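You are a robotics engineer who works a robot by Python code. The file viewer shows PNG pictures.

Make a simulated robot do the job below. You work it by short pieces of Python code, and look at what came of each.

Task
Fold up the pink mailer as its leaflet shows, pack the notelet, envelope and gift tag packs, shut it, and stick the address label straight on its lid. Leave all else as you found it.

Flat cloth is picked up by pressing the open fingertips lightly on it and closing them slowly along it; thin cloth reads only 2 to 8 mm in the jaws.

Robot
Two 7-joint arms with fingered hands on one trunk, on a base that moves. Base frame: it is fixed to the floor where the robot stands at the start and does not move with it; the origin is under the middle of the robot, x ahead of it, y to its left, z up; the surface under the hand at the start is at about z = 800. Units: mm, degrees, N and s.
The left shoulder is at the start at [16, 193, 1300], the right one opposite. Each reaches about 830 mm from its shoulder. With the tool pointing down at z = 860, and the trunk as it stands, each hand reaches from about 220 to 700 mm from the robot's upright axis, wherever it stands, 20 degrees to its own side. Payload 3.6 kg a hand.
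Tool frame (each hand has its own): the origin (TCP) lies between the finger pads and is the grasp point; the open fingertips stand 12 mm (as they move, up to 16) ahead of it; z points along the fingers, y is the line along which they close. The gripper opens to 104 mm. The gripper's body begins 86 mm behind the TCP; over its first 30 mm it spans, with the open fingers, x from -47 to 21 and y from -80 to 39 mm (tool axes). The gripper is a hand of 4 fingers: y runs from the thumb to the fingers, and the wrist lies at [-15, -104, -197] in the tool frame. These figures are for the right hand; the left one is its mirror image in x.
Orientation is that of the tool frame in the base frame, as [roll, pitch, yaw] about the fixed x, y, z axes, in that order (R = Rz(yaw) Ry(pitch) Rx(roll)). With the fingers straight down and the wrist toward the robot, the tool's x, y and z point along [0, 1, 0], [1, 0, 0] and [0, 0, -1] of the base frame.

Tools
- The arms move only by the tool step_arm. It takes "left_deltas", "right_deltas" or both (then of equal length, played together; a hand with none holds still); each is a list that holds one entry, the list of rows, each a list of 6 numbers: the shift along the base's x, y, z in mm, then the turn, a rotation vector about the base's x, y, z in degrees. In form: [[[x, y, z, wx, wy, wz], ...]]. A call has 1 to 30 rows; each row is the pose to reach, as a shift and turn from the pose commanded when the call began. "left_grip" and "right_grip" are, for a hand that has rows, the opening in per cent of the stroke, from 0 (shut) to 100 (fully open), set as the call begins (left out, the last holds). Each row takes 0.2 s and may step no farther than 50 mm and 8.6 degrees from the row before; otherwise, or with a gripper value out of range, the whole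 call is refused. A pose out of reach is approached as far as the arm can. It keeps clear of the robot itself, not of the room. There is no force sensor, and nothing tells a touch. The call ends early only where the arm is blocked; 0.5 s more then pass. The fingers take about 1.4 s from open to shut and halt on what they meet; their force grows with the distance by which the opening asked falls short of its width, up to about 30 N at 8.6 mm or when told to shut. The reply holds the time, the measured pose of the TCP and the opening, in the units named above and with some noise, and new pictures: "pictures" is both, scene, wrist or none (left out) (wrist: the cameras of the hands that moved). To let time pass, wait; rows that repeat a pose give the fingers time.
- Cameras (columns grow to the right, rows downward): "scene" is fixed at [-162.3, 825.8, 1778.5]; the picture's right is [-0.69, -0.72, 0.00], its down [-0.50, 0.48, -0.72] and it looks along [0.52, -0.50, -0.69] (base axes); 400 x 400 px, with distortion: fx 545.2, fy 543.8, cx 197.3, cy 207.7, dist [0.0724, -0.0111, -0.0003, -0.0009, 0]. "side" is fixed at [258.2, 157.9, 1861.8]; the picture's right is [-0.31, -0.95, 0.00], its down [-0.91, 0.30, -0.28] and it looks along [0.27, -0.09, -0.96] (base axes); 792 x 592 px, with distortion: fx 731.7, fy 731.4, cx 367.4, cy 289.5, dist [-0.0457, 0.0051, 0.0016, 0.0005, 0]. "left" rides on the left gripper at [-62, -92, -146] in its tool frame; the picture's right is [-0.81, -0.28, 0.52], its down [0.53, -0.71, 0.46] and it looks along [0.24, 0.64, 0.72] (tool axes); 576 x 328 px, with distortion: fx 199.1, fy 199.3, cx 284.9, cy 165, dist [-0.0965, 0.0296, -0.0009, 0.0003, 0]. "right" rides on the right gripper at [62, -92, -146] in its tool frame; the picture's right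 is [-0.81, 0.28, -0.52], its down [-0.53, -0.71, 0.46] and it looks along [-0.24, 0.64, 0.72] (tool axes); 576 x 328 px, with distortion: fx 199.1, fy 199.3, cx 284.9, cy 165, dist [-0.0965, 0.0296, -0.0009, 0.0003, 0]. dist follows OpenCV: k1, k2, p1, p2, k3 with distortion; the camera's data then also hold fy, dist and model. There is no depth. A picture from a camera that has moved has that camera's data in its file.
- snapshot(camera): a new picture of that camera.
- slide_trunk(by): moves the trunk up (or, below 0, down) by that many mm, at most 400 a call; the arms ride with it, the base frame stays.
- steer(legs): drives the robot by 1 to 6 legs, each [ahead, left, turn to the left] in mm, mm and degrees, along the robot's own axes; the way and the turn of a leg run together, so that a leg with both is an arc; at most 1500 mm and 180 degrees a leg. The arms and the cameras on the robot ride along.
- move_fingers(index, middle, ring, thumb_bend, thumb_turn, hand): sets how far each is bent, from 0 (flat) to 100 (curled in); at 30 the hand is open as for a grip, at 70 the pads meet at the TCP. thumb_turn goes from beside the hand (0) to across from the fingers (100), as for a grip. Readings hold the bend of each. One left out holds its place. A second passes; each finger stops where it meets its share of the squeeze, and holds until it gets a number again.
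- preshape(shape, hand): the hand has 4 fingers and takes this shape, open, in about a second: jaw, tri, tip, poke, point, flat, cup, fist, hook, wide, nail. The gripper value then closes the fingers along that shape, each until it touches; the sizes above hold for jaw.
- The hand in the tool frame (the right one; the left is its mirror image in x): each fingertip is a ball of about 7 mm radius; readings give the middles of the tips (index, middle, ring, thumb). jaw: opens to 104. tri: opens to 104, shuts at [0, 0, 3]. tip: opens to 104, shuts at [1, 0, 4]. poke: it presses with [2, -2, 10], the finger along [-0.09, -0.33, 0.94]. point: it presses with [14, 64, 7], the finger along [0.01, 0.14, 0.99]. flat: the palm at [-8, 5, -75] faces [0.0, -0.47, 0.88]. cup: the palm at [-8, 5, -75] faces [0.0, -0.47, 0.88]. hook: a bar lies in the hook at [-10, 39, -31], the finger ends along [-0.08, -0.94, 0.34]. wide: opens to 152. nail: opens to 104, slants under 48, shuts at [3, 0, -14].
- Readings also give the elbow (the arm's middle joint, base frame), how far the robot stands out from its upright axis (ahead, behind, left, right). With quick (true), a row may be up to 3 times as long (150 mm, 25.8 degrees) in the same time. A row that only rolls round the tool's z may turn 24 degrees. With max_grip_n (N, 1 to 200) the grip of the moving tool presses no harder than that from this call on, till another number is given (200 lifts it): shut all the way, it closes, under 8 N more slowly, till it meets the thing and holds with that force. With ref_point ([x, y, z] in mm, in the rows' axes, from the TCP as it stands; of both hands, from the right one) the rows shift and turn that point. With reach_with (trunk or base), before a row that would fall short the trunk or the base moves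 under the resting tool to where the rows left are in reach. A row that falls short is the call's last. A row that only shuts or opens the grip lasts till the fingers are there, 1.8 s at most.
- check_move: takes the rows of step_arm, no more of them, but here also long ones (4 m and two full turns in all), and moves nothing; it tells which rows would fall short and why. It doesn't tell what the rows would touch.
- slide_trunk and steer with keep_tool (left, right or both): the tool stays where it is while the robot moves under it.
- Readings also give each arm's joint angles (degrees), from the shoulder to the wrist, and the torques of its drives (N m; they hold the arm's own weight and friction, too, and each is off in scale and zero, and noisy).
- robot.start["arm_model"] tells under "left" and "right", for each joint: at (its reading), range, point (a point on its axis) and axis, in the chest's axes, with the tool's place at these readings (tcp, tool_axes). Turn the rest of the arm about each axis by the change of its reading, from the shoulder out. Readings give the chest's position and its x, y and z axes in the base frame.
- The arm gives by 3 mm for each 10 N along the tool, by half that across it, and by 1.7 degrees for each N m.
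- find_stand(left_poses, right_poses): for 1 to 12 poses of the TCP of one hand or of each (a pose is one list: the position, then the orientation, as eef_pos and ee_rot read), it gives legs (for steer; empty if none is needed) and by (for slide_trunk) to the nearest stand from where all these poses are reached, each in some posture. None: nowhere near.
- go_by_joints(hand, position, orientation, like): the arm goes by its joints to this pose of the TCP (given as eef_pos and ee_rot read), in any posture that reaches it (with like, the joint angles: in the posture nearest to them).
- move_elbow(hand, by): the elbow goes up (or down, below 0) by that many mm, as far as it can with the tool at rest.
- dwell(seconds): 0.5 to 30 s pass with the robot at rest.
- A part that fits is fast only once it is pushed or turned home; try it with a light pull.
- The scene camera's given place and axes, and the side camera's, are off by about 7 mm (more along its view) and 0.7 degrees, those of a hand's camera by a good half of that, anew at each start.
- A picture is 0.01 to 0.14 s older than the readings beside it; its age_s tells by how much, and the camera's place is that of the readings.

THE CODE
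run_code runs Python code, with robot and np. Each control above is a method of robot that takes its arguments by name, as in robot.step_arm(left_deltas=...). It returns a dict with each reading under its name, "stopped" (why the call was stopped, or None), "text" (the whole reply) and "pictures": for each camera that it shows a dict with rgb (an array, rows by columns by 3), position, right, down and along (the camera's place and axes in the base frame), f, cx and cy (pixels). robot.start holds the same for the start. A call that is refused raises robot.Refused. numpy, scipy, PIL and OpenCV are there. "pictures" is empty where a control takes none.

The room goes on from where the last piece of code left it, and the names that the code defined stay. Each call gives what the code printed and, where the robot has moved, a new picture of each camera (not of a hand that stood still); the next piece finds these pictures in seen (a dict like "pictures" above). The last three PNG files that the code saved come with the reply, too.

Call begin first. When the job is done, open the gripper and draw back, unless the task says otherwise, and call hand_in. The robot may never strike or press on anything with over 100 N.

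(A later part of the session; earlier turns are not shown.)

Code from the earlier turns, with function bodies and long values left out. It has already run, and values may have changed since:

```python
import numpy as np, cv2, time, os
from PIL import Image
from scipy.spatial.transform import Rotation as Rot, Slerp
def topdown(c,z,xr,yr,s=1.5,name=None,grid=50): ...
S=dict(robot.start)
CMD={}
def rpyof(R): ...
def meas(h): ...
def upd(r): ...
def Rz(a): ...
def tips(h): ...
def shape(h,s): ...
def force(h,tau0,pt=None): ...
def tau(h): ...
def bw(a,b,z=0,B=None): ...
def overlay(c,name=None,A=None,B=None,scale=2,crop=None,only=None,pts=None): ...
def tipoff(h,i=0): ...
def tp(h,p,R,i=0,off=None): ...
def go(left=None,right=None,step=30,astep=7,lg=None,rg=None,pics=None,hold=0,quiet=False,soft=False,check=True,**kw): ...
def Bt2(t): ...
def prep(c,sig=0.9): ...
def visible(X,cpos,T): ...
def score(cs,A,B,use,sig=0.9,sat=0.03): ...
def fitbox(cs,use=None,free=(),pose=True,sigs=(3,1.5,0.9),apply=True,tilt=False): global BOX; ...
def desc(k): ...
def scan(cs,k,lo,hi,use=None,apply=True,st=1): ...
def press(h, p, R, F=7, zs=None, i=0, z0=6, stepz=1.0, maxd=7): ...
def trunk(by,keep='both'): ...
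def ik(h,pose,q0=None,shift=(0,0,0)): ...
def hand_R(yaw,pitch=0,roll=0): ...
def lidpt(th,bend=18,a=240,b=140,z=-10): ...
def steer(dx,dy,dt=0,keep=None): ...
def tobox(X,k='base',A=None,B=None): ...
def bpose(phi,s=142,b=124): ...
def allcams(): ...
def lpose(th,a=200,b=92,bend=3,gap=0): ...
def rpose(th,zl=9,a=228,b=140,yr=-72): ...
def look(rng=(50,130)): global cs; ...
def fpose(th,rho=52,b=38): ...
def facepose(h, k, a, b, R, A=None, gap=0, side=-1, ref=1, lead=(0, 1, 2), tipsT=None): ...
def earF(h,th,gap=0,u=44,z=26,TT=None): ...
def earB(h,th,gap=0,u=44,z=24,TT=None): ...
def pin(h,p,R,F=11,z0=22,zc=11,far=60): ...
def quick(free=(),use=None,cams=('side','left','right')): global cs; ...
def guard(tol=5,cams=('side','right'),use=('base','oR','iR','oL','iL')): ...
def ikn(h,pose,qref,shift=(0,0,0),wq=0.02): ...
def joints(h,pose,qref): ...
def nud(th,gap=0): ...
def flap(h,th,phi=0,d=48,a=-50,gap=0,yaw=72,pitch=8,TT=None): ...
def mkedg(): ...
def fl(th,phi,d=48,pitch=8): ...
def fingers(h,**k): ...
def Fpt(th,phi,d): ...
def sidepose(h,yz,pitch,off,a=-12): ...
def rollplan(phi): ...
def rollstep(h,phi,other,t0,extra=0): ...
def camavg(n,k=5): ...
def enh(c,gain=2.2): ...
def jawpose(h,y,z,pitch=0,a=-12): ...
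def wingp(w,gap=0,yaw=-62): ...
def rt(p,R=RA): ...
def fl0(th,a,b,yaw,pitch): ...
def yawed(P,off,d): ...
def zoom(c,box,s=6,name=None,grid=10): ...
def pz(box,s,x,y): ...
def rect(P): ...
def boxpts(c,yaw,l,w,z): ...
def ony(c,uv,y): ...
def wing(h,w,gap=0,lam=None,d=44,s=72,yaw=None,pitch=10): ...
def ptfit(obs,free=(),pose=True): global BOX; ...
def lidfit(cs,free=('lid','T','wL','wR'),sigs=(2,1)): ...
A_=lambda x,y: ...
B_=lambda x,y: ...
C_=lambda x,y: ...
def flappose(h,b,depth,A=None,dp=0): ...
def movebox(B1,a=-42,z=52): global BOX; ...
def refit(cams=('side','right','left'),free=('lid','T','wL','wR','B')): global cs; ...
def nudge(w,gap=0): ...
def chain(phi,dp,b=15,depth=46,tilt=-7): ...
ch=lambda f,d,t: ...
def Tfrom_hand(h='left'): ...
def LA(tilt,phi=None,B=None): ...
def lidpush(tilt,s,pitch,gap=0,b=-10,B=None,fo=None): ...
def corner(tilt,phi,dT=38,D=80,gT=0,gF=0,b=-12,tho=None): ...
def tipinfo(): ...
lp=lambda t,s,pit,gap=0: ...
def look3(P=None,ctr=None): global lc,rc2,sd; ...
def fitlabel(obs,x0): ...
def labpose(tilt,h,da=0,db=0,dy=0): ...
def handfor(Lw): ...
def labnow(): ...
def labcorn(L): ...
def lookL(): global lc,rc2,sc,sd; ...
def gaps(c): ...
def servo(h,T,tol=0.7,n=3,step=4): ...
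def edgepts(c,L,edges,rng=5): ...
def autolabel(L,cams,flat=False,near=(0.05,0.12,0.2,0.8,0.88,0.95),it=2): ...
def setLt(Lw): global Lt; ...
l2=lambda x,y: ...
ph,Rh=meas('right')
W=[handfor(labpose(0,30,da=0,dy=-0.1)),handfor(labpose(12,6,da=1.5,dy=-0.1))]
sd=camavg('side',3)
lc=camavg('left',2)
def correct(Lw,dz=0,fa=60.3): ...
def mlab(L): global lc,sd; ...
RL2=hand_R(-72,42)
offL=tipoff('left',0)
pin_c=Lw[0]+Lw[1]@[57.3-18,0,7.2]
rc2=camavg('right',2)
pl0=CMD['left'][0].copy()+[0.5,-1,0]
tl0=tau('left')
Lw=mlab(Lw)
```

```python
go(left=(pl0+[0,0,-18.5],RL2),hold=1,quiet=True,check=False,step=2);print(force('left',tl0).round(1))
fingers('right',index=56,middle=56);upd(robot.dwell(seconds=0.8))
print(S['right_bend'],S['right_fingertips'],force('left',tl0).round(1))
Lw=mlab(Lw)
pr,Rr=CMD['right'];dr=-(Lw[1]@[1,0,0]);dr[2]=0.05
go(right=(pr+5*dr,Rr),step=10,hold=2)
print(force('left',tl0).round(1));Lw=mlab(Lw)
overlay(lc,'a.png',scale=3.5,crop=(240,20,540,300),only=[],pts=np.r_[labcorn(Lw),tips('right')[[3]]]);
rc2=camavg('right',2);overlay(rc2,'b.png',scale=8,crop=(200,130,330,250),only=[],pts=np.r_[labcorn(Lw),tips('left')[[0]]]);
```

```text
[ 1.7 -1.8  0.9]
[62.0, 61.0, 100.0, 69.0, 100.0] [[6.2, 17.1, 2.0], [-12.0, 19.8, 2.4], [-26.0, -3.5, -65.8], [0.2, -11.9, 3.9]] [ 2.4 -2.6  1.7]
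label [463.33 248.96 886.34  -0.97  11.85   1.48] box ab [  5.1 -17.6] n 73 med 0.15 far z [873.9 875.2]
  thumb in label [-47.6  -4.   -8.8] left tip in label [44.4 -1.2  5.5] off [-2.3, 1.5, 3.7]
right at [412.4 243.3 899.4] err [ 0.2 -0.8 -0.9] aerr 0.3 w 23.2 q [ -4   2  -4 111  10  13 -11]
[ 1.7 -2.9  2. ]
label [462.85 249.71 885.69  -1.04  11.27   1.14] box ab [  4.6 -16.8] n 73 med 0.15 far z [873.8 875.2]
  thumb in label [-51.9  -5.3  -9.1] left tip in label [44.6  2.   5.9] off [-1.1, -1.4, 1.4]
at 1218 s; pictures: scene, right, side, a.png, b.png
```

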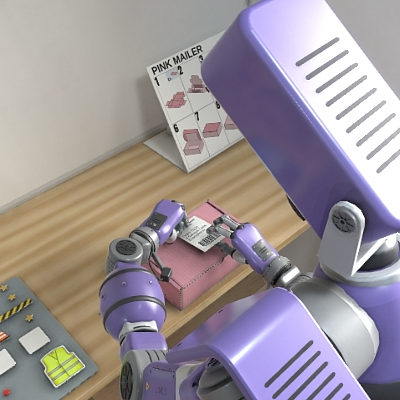

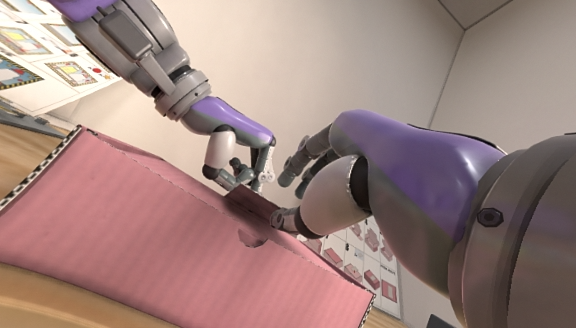

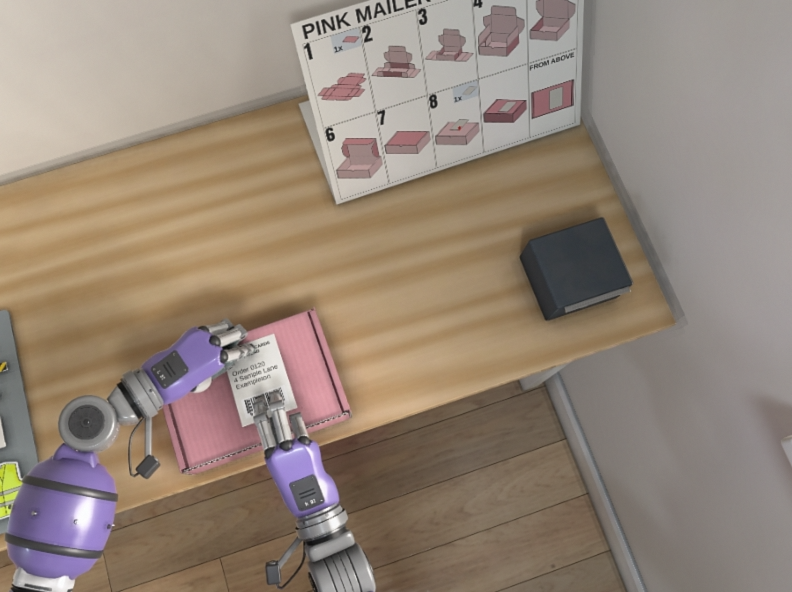

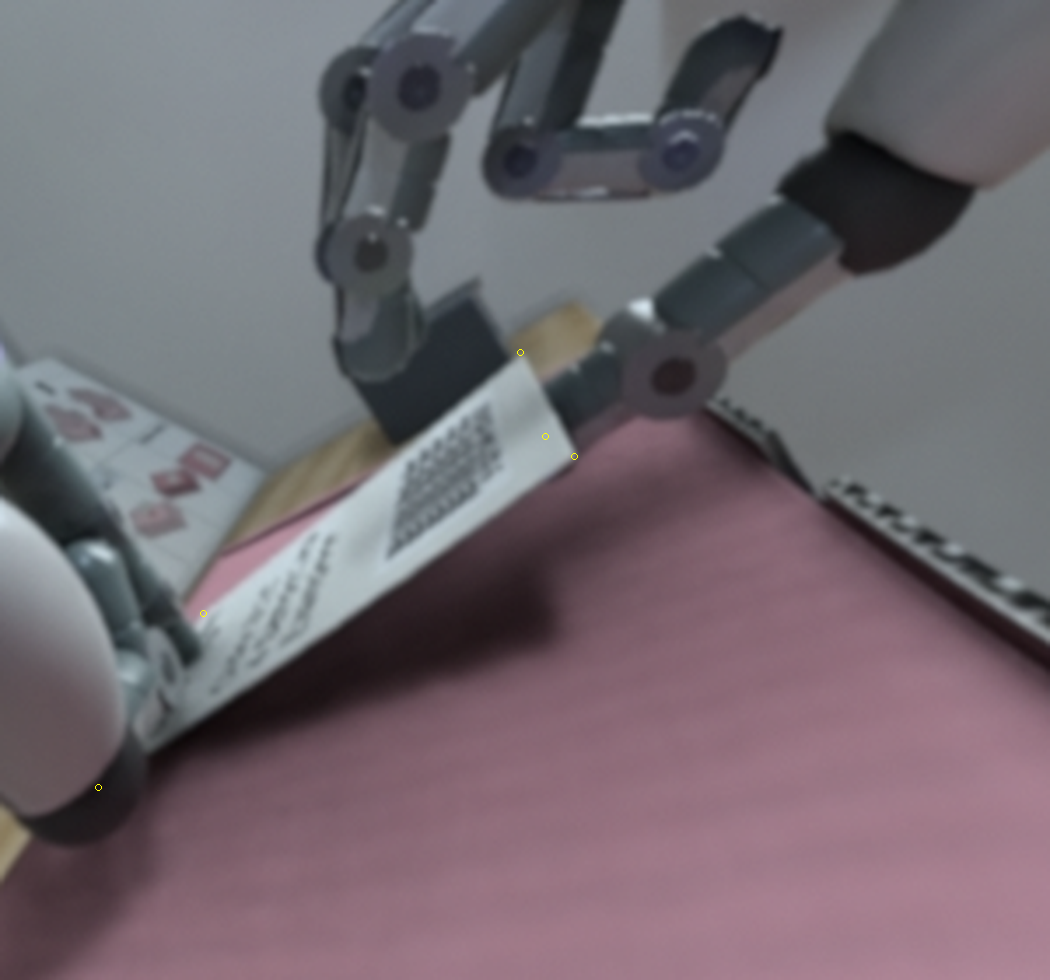

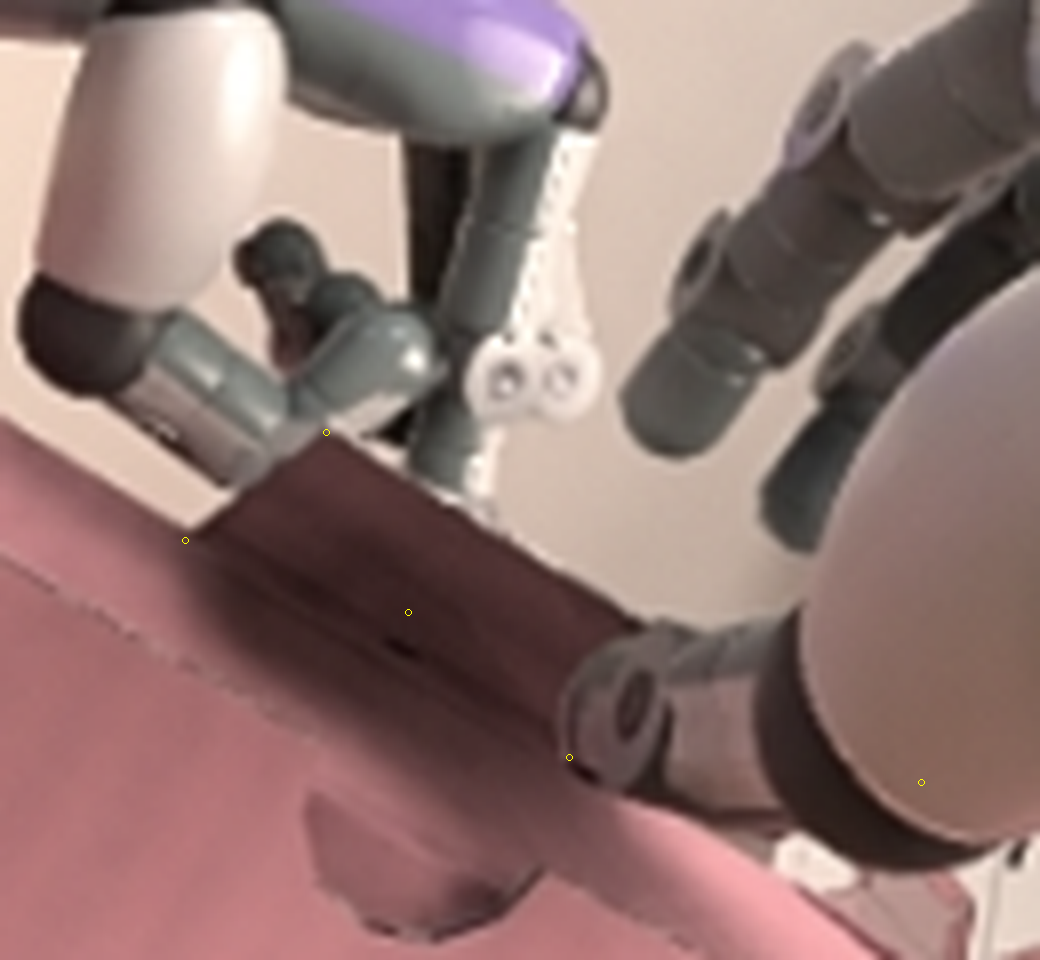

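```python
pr,Rr=CMD['right'];ax=Rz(1.6)@np.array([1,0,0.])
go(right=(pr-6*ax+[0,0.3,-1],Rr),step=10,hold=1)
Lw=mlab(Lw)
go(right=(pr-20*ax+[0,0.3,0],Rr),step=6,hold=2)
Lf=(np.array([Lw[0][0]-1,Lw[0][1],875.]),Rz(1.4))
Lf=mlab(Lf);print(force('left',tl0).round(1))
overlay(lc,'a.png',scale=3.5,crop=(240,20,540,300),only=[],pts=labcorn(Lf));
overlay(sd,'c.png',scale=5,crop=(170,295,370,480),only=['lid'],pts=labcorn(Lf));
```

```text
right at [406.2 244.7 898.9] err [ 0.   0.5 -0.4] aerr 0.3 w 23.2 q [ -6   2  -4 112  10  14 -11]
label [462.75 249.75 884.74  -0.99  10.28   1.3 ] box ab [  4.5 -16.8] n 71 med 0.14 far z [873.9 875.2]
  thumb in label [-58.1  -3.7  -8.8] left tip in label [43.9 -0.   5.5] off [-2.5, -0.2, 2.6]
right at [393.9 244.3 900.2] err [ 1.7  0.5 -0.1] aerr 0.3 w 22.7 q [ -8   3  -4 113  10  15 -11]
label [461.88 249.61 872.97  -0.51  -1.73   1.36] box ab [  3.6 -16.9] n 74 med 0.12 far z [874.4 875. ]
  thumb in label [-68.9  -4.   17.2] left tip in label [44.  -1.6  6. ] off [-2.9, 0.3, 3.4]
[ 0.8 -1.1 -0. ]
at 1221 s; pictures: scene, right, side, a.png, c.png
```

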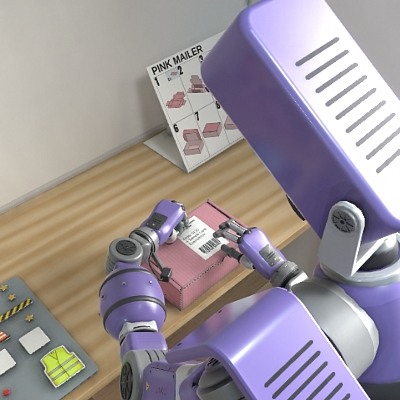

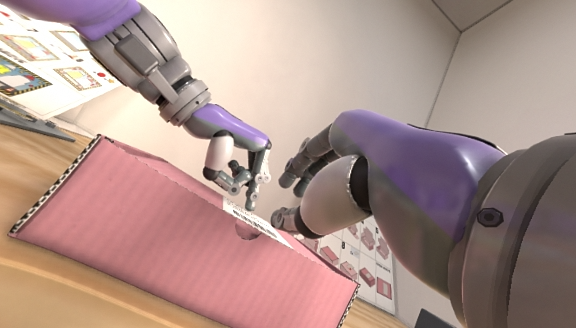

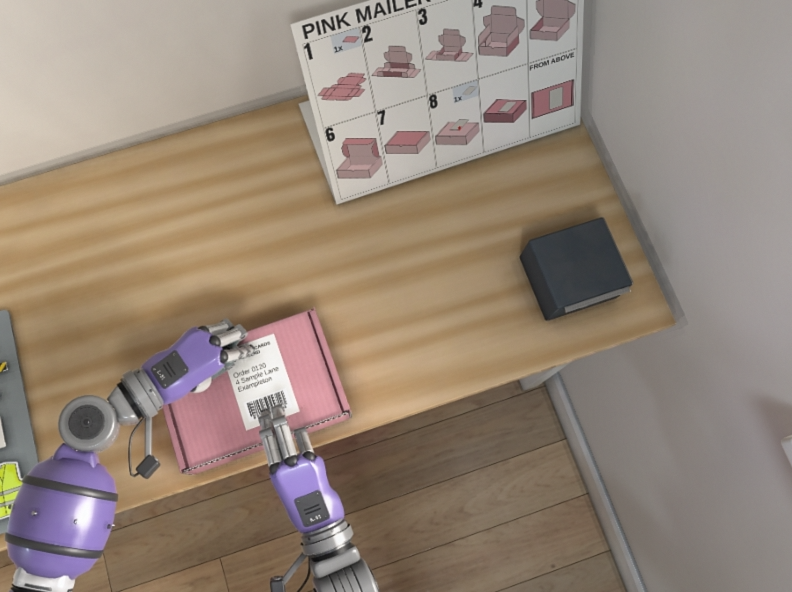

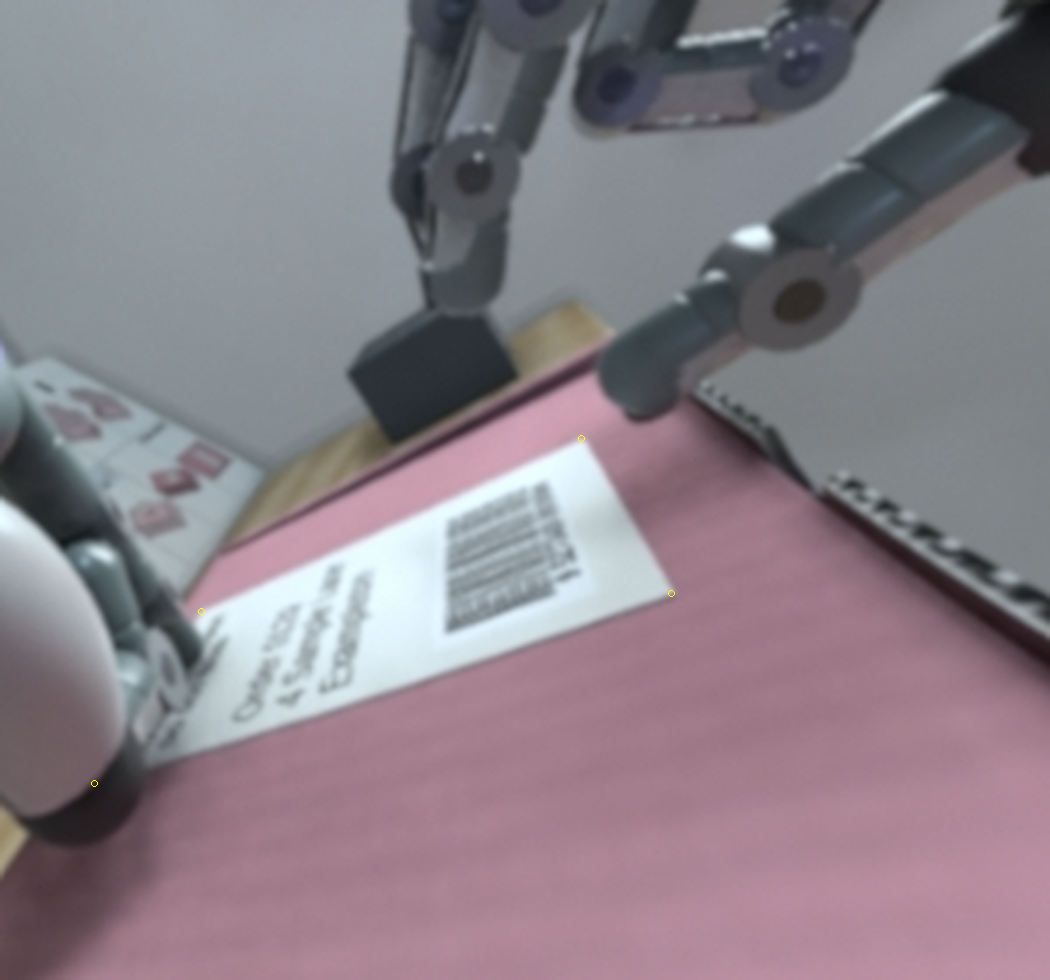

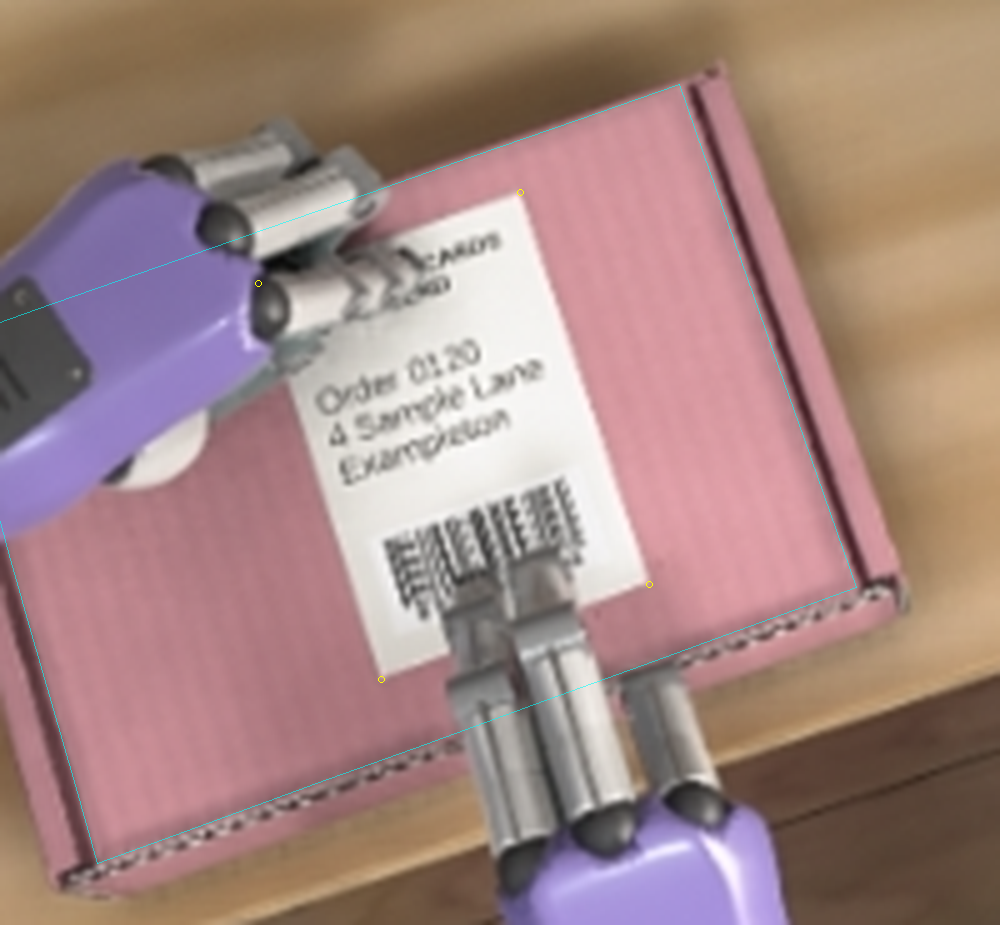

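```python
pr,Rr=CMD['right']
go(right=[(pr+[-25,0,25],Rr),(pr+[-50,-130,70],hand_R(0,66))],step=15,hold=1)
pl=CMD['left'][0].copy()
for d in [2,4,6,8,10]:
    go(left=(pl+[0,0,-d],RL2),hold=1,quiet=True,check=False,step=2);f=force('left',tl0)
    print(d,tips('left')[0].round(1),f.round(1),S['left_fingertips'][0])
    if f[2]>7: break
upd(robot.dwell(seconds=1.0))
go(left=(pl+[0,0,15],RL2),hold=1,step=4)
Lf=mlab(Lf)
```

```text
right at [342.8 113.7 969.3] err [ 0.6 -0.1 -1. ] aerr 0.4 w 22.5 q [-21  17  14 125  20  17   2]
2 [506.2 249.4 878.8] [ 1.3 -2.5 -0.1] [-2.9, 0.9, 4.1]
4 [507.1 249.9 879.3] [ 0.8 -1.5  1.3] [-1.9, 1.5, 3.4]
6 [505.9 250.6 878.9] [ 1.6 -1.2  4.5] [-2.1, 1.3, 2.4]
8 [506.7 250.8 878.2] [ 0.9 -1.2  7.9] [-1.5, 1.2, 3.0]
left at [507.4 254.6 898.8] err [ 1.   3.1 -0.7] aerr 0.1 w 0.0 q [ 55   4 -38  63  96 -42 -77]
label [461.76 249.92 872.6   -0.32  -1.64   1.34] box ab [  3.5 -16.6] n 75 med 0.09 far z [874.  874.5]
  thumb in label [-119.8 -133.1   87.1] left tip in label [45.2  1.  22.1] off [-1.9, -0.4, 3.5]
at 1229 s; pictures: scene, right, left, side
```

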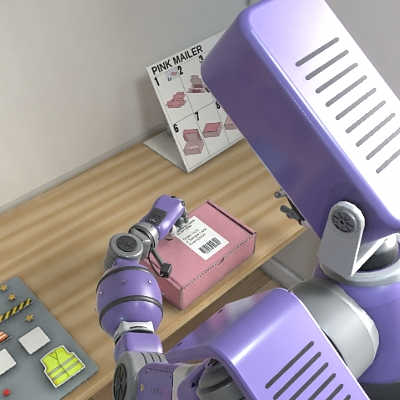

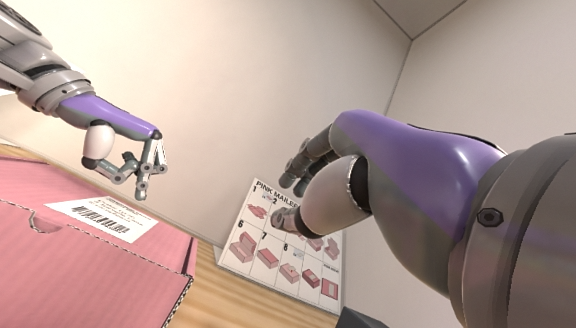

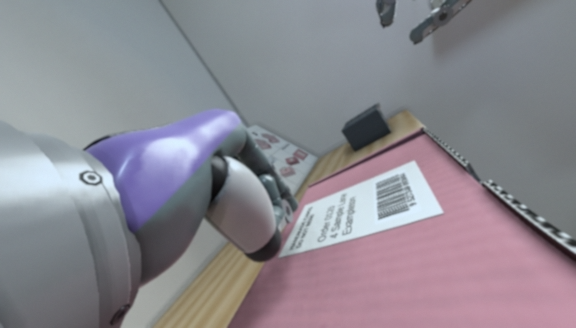

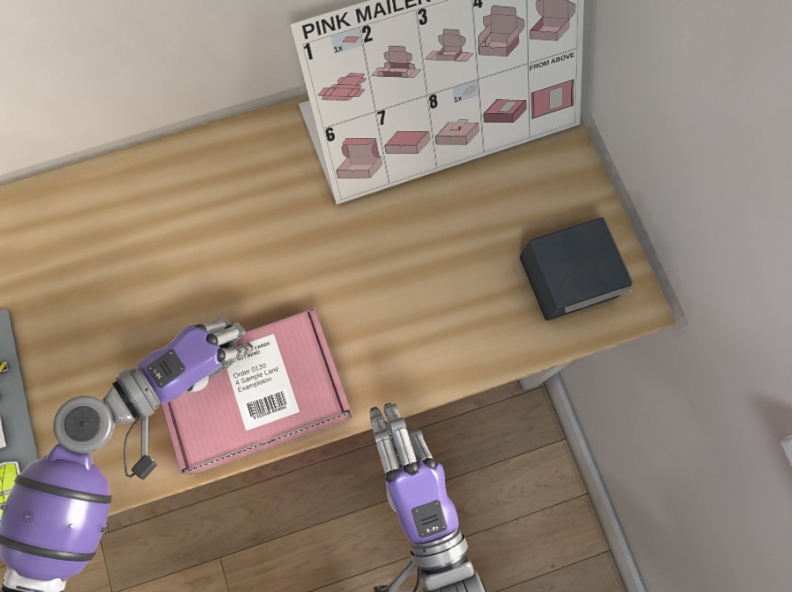

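```python
RL3=hand_R(-66,35);offL=np.array([-2.3,0.3,3.4])
def presslab(u,v,F=8.5):
    P=Lf[0]+Lf[1]@np.array([u,v,0.])
    go(left=tp('left',P+[-1,-1.5,7+12],RL3,off=offL),hold=1,quiet=True,step=20)
    go(left=tp('left',P+[-1,-1.5,7+3],RL3,off=offL),hold=1,quiet=True,step=9,check=False);t0=tau('left')
    d=2.5
    while True:
        go(left=tp('left',P+[-1,-1.5,7-d],RL3,off=offL),hold=1,quiet=True,step=3,check=False);f=force('left',t0)
        if f[2]>F-1 or d>=11: break
        d+=np.clip((F-f[2])/2.5,1,2.5)
    upd(robot.dwell(seconds=0.6))
    print((u,v),'d %.1f'%d,force('left',t0).round(1),(Lf[1].T@(tips('left')[0]-Lf[0])).round(1))
    go(left=tp('left',P+[-1,-1.5,7+12],RL3,off=offL),quiet=True,step=6,check=False)
for u,v in [(0,0),(-44,0)]: presslab(u,v)
Lf=mlab(Lf)
```

```text
(0, 0) d 8.6 [ 0.1 -1.8  8.8] [-0.7 -0.6  2.7]
(-44, 0) d 8.0 [ 1.2 -2.3  9.3] [-44.1  -1.4   4.6]
label [461.94 249.99 872.22  -0.14  -1.06   1.41] box ab [  3.7 -16.5] n 71 med 0.15 far z [873.2 873.4]
  thumb in label [-121.5 -133.5   87.2] left tip in label [-45.8   0.5  18.7] off [-2.8, 1.3, 3.6]
at 1242 s; pictures: scene, left, side
```

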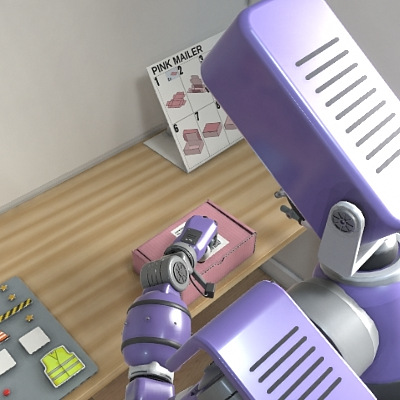

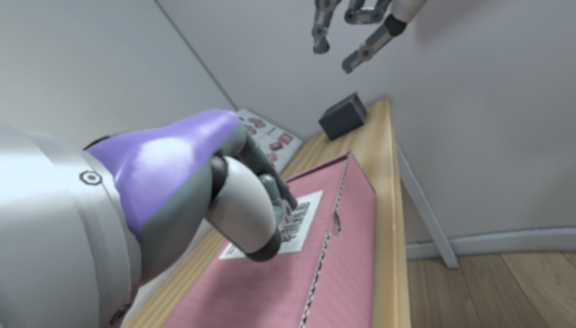

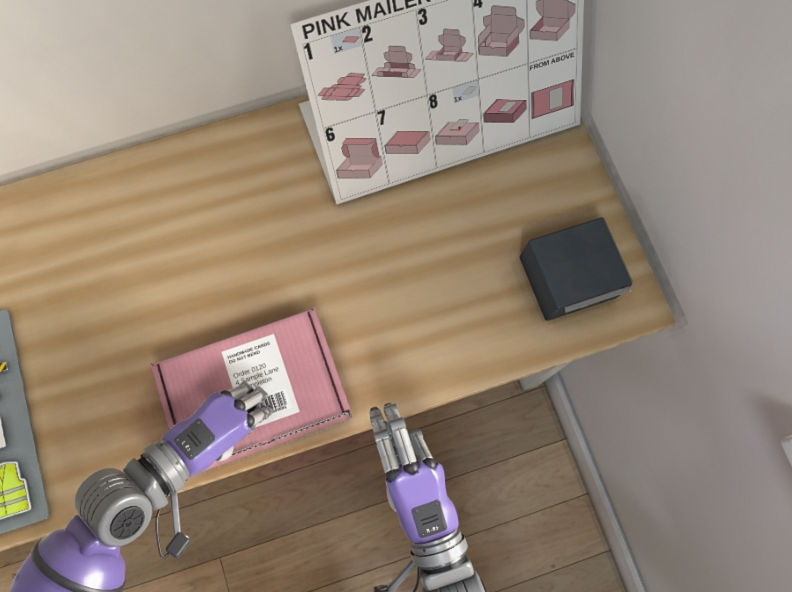

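```python
for u,v in [(-46,27),(-46,-27),(0,-27),(46,-27),(46,27),(0,27)]: presslab(u,v)
go(left=[(CMD['left'][0]+[0,20,35],RL3),((470,430,960),hand_R(-62,25))],hold=1)
Lf=mlab(Lf);print(gaps(sd))
overlay(lc,'a.png',scale=3.5,crop=(240,20,540,300),only=[]);
topdown(sd,873,(350,560),(120,410),s=3.5,name='c.png',grid=0);
```

```text
(-46, 27) d 7.8 [-0.7 -3.1  9.6] [-45.8  27.9   2.5]
(-46, -27) d 8.7 [ 0.8 -0.1  9.7] [-45.5 -25.9   2.6]
(0, -27) d 7.0 [ 0.2 -1.1  8.5] [ -1.2 -28.6   3.3]
(46, -27) d 5.6 [-1.9  2.   8.7] [ 47.8 -27.6   6.2]
(46, 27) d 6.0 [-0.2 -1.6  8. ] [45.8 27.5  5.2]
(0, 27) d 8.0 [ 0.9 -1.4  9.8] [ 0.3 25.7  5.1]
left at [470.4 430.6 959. ] err [ 0.4  0.6 -1. ] aerr 0.1 w 0.0 q [ 54  35 -39 102  75 -48 -28]
label [461.33 249.75 873.38  -0.49  -1.62   1.38] box ab [  3.1 -16.8] n 78 med 0.16 far z [874.7 875.3]
  thumb in label [-119.3 -133.7   85.8] left tip in label [ 13.8 177.1  84.2] off [-3.0, 0.4, 3.0]
[[  1.81 376.16   0.12]
 [  1.47 156.47   0.07]]
at 1281 s; pictures: scene, left, side, a.png, c.png
```

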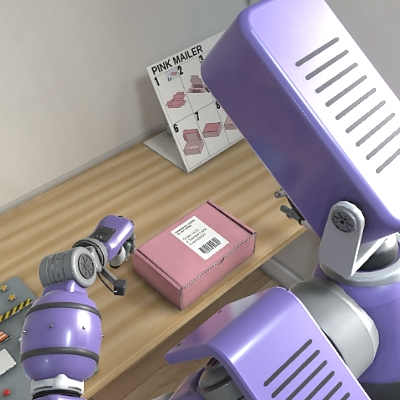

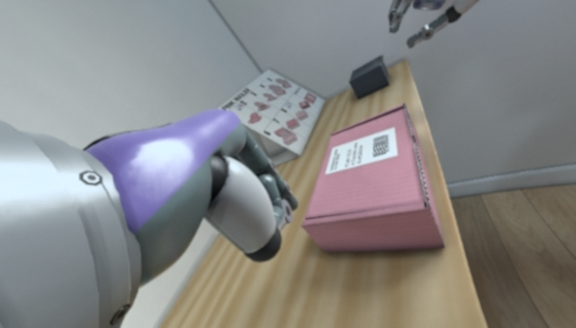

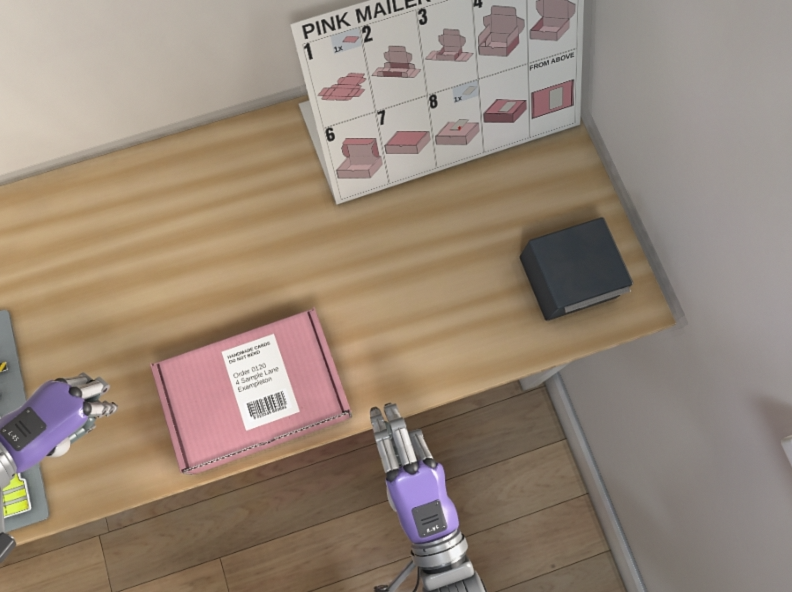

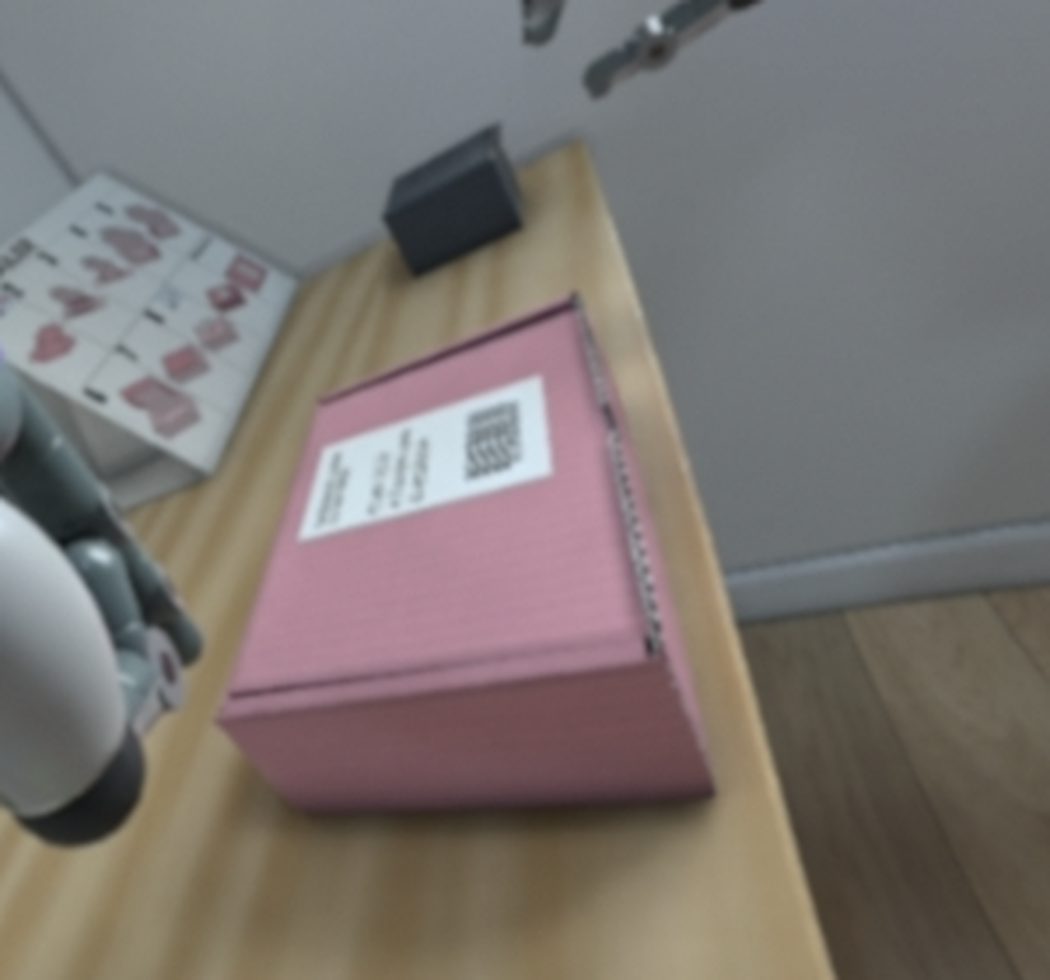

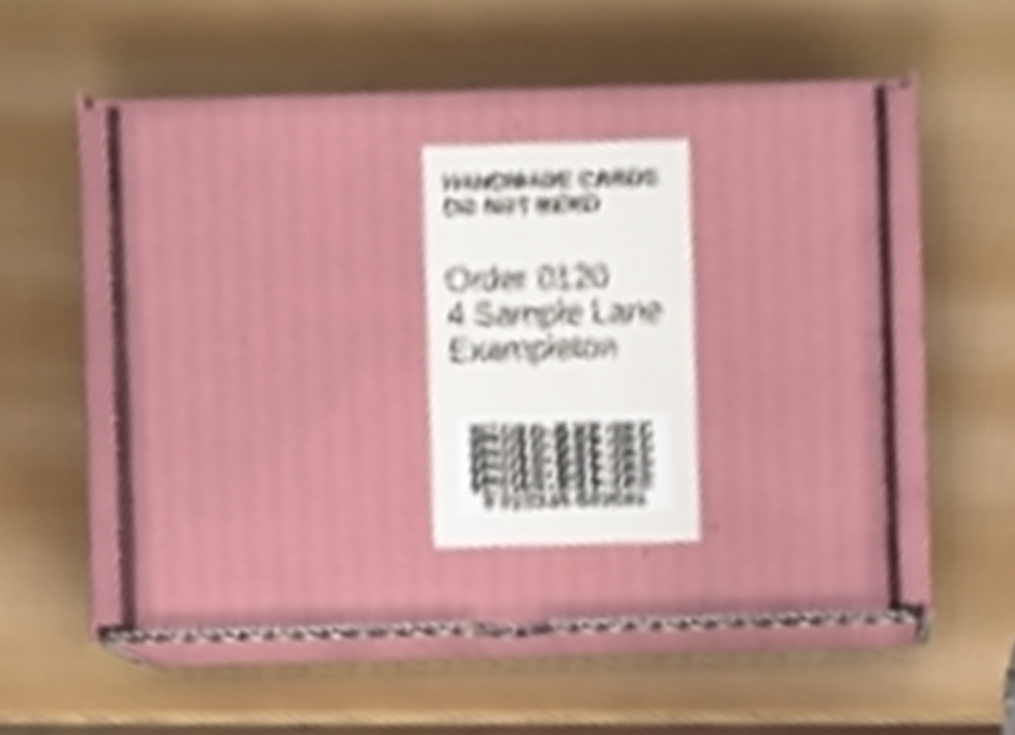

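```python
P=Lf[0]+Lf[1]@np.array([0,-6,0.])
go(left=[tp('left',P+[0,40,7+50],RL3,off=offL),tp('left',P+[-1,-1.5,7+10],RL3,off=offL)],hold=1,quiet=True,step=20)
go(left=tp('left',P+[-1,-1.5,7+2],RL3,off=offL),hold=1,quiet=True,step=5);t0=tau('left')
for d in [2,3.5,4.5,5.5]:
    go(left=tp('left',P+[-1,-1.5,7-d],RL3,off=offL),hold=1,quiet=True,step=2);f=force('left',t0);print(d,f.round(1))
    if f[2]>1.5: break
Lf=mlab(Lf)
go(left=(CMD['left'][0]+[0,12,0],RL3),step=2,hold=1);print(force('left',t0).round(1))
Lf=mlab(Lf)
go(left=[(CMD['left'][0]+[0,0,15],RL3),(CMD['left'][0]+[0,30,50],RL3),((470,430,960),hand_R(-62,25))],hold=1,step=15)
Lf=mlab(Lf);print(gaps(sd))
```

```text
2 [ 0.2 -0.   0.5]
3.5 [ 0.9 -1.4  2. ]
label [461.75 249.76 872.73  -0.09  -1.33   1.48] box ab [  3.5 -16.8] n 73 med 0.18 far z [874.  874.1]
  thumb in label [-120.6 -132.8   86.9] left tip in label [-0.5 -6.7  5.4] off [-2.3, 1.0, 3.5]
left at [462.1 260.1 879. ] err [ 0.4  2.9 -0.5] aerr 0.1 w 0.0 q [ 51  12 -49  82  73 -31 -46]
[ 1.9 -4.3  2.2]
label [461.65 249.89 872.56  -0.13  -2.04   1.5 ] box ab [  3.4 -16.6] n 70 med 0.17 far z [874.5 874.7]
  thumb in label [-119.5 -133.    88.4] left tip in label [-1.8  8.4  4.3] off [-3.1, -0.8, 2.2]
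left at [471.  432.3 958.4] err [ 1.   2.3 -1.6] aerr 0.2 w 0.0 q [ 54  35 -39 103  75 -48 -28]
label [462.34 249.9  873.01  -0.53  -2.13   1.51] box ab [  4.1 -16.6] n 78 med 0.19 far z [874.8 875.5]
  thumb in label [-119.8 -133.6   87.2] left tip in label [ 15.  179.2  83.7] off [-2.3, -0.1, 3.1]
[[  1.83 376.17   0.14]
 [  1.47 156.48   0.07]]
at 1291 s; pictures: scene, side
```

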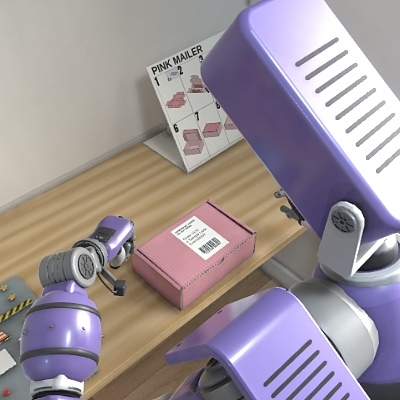

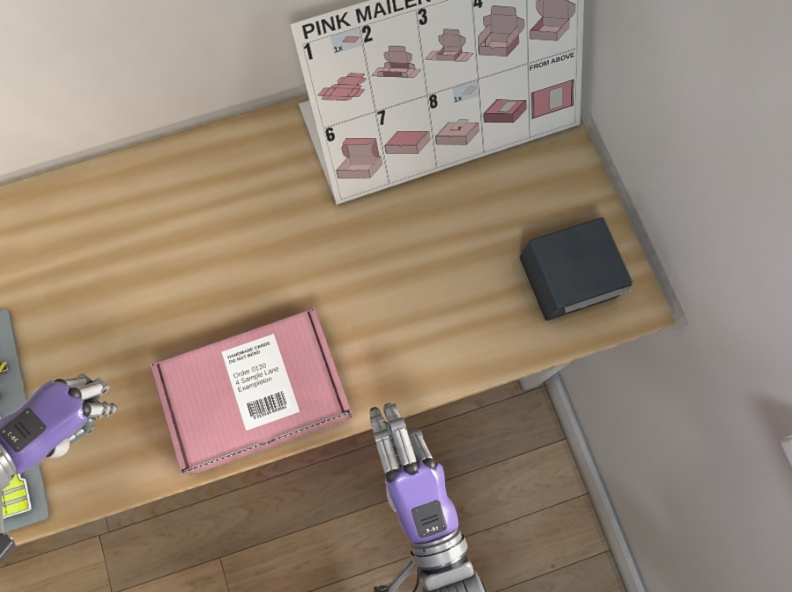

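```python
go(left=((420,470,1030),hand_R(-45,25)),right=((330,100,1010),hand_R(0,70)),hold=1)
shape('left','jaw');shape('right','jaw')
go(left=CMD['left'],right=CMD['right'],lg=100,rg=100,hold=6,max_grip_n=200)
steer(-170,-30)
upd(robot.dwell(seconds=10))
sd=camavg('side',4);sc=camavg('scene',4);lc=camavg('left',3);rc2=camavg('right',3)
Lf=autolabel(Lf,[sd,sc]);print(gaps(sd))
st=robot.start['pictures'];print(list(st))
a=np.concatenate([st['side']['rgb'],sd['rgb']],1) if 'side' in st else sd['rgb'];Image.fromarray(a).save('a.png')
Image.fromarray(np.concatenate([st['scene']['rgb'],sc['rgb']],1)).resize((1600,800),Image.LANCZOS).save('b.png')
overlay(sc,'c.png',scale=7,crop=(120,190,270,320));
```

```text
left at [ 419.7  472.2 1030.1] err [-0.3  2.2  0.1] aerr 0.4 w 0.0 q [ 46  44 -29 130  50 -56  10]
right at [ 330.6   99.6 1007.8] err [ 0.6 -0.4 -2.2] aerr 0.2 w 22.5 q [-25  18  18 129  22  20   4]
left at [ 419.6  472.1 1029.9] err [-0.4  2.1 -0.1] aerr 0.3 w 97.2 q [ 46  44 -29 130  50 -56  10]
right at [ 330.4   99.6 1007.7] err [ 0.4 -0.4 -2.3] aerr 0.2 w 97.5 q [-25  18  18 129  22  20   4]
base [-210.0, 370.2, 0.3] None
label [461.76 249.85 872.69  -0.28  -1.87   1.39] box ab [  3.5 -16.7] n 77 med 0.12 far z [874.4 874.7]
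[[  1.84 376.16   0.15]
 [  1.49 156.47   0.07]]
['scene', 'right', 'left', 'side']
at 1319 s; pictures: scene, right, left, side, a.png, b.png, c.png
```

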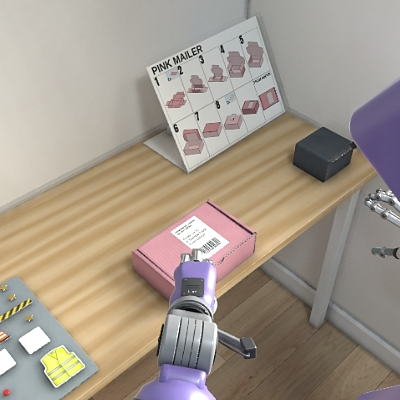

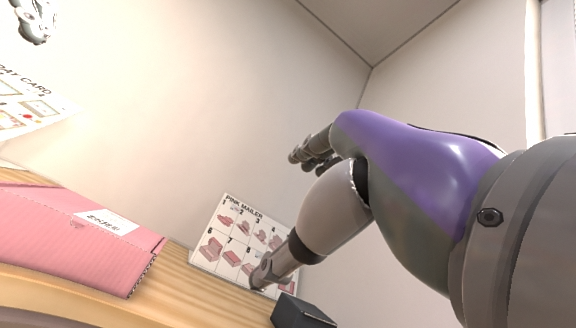

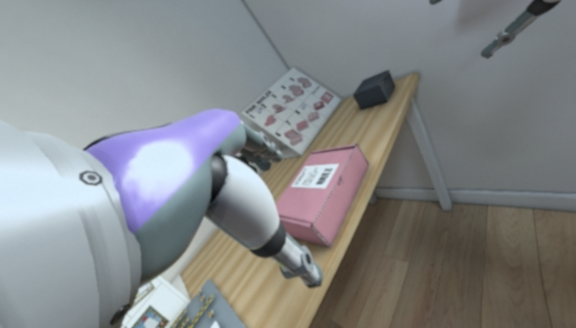

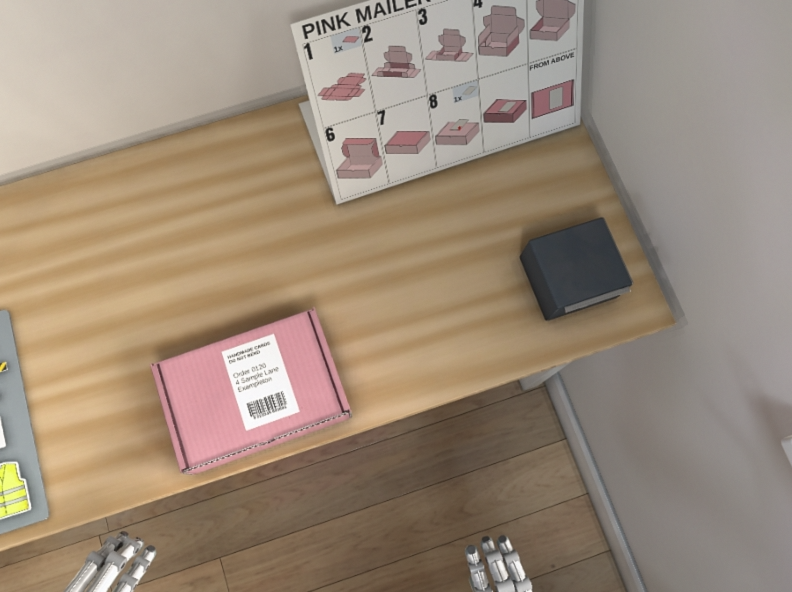

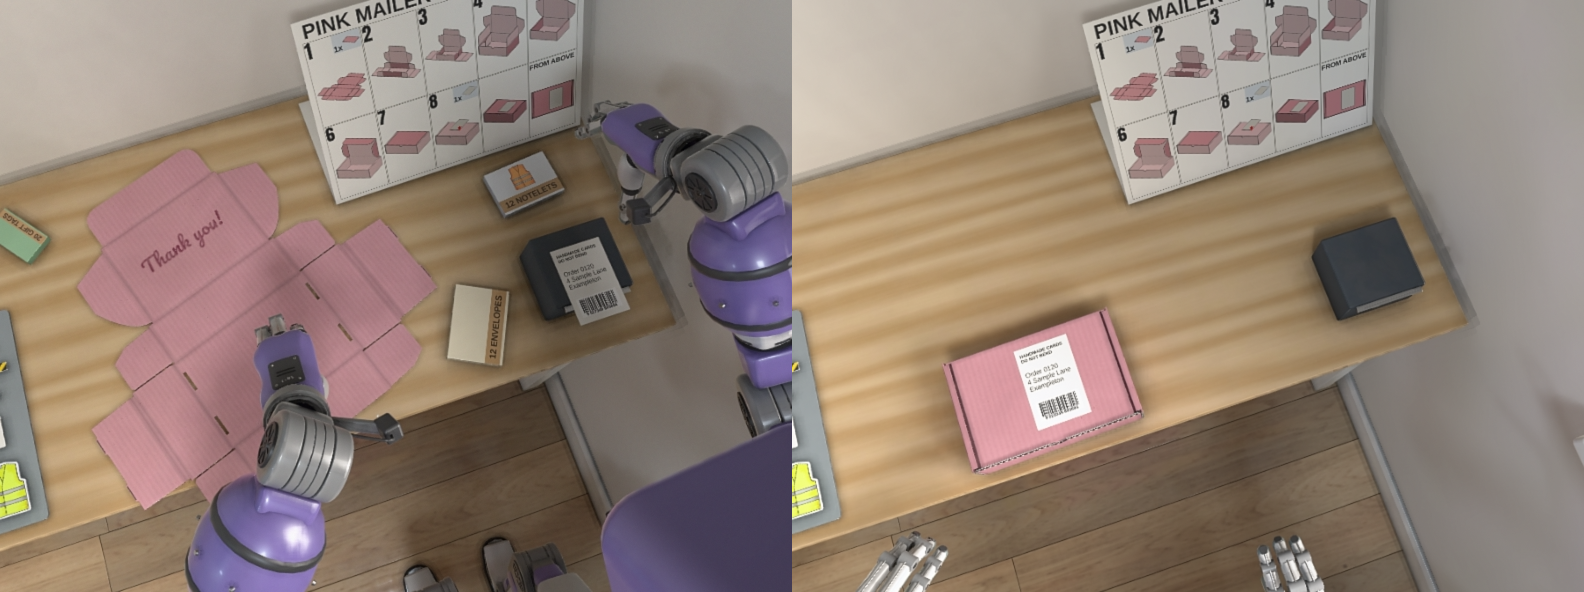

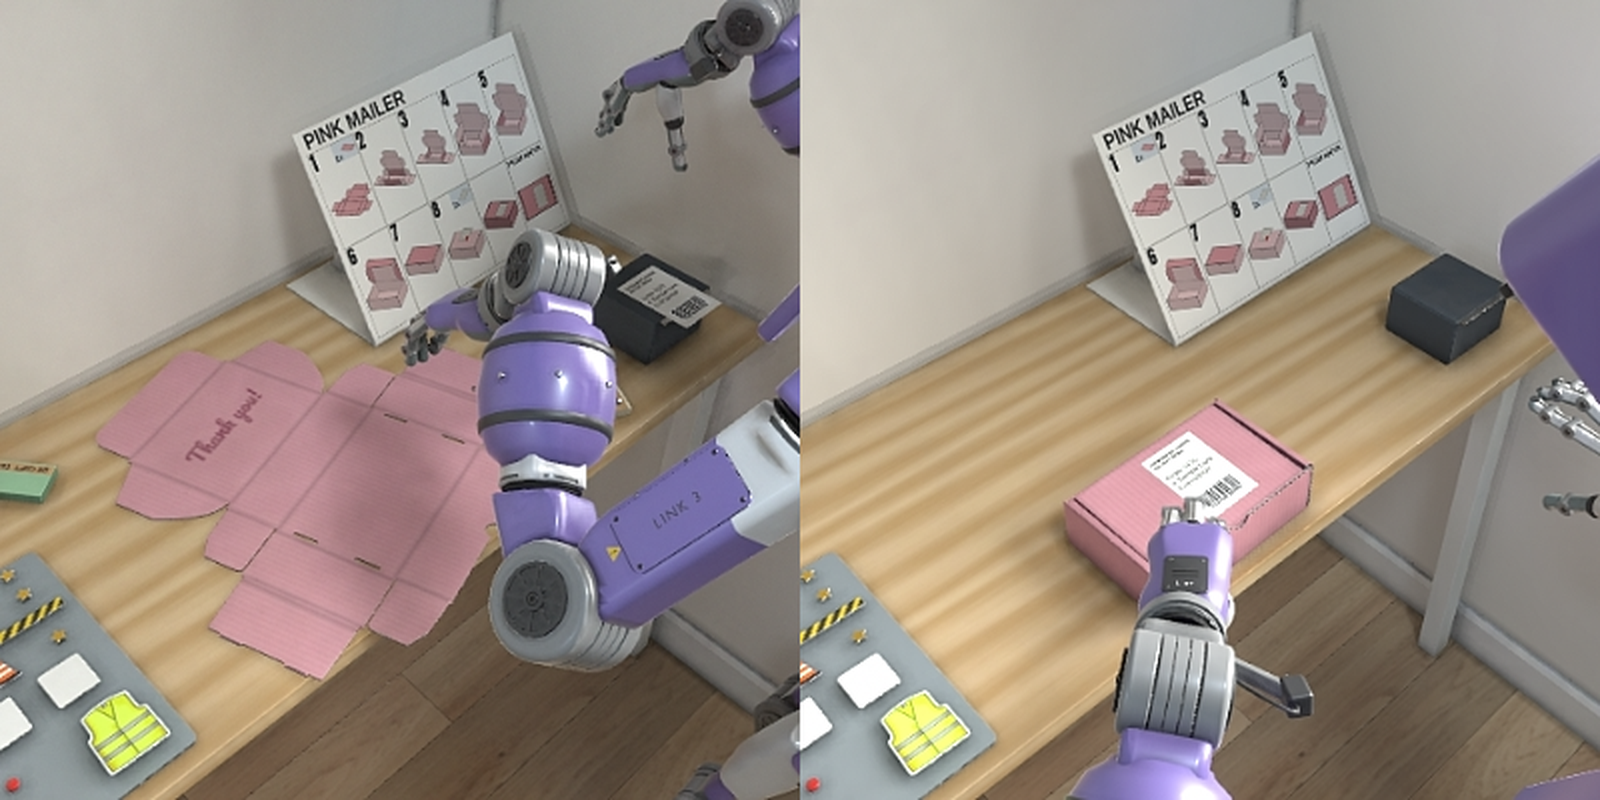

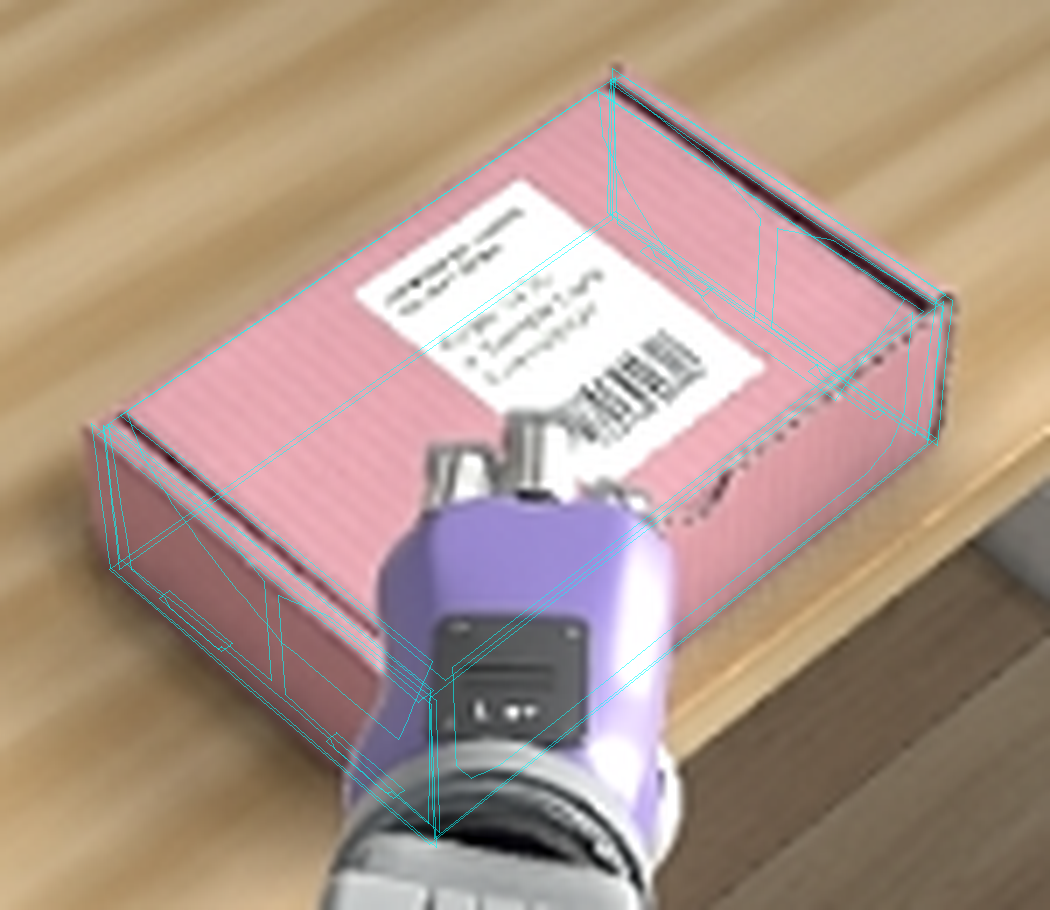

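Request:
hand_in()

```text
Handed in.
```

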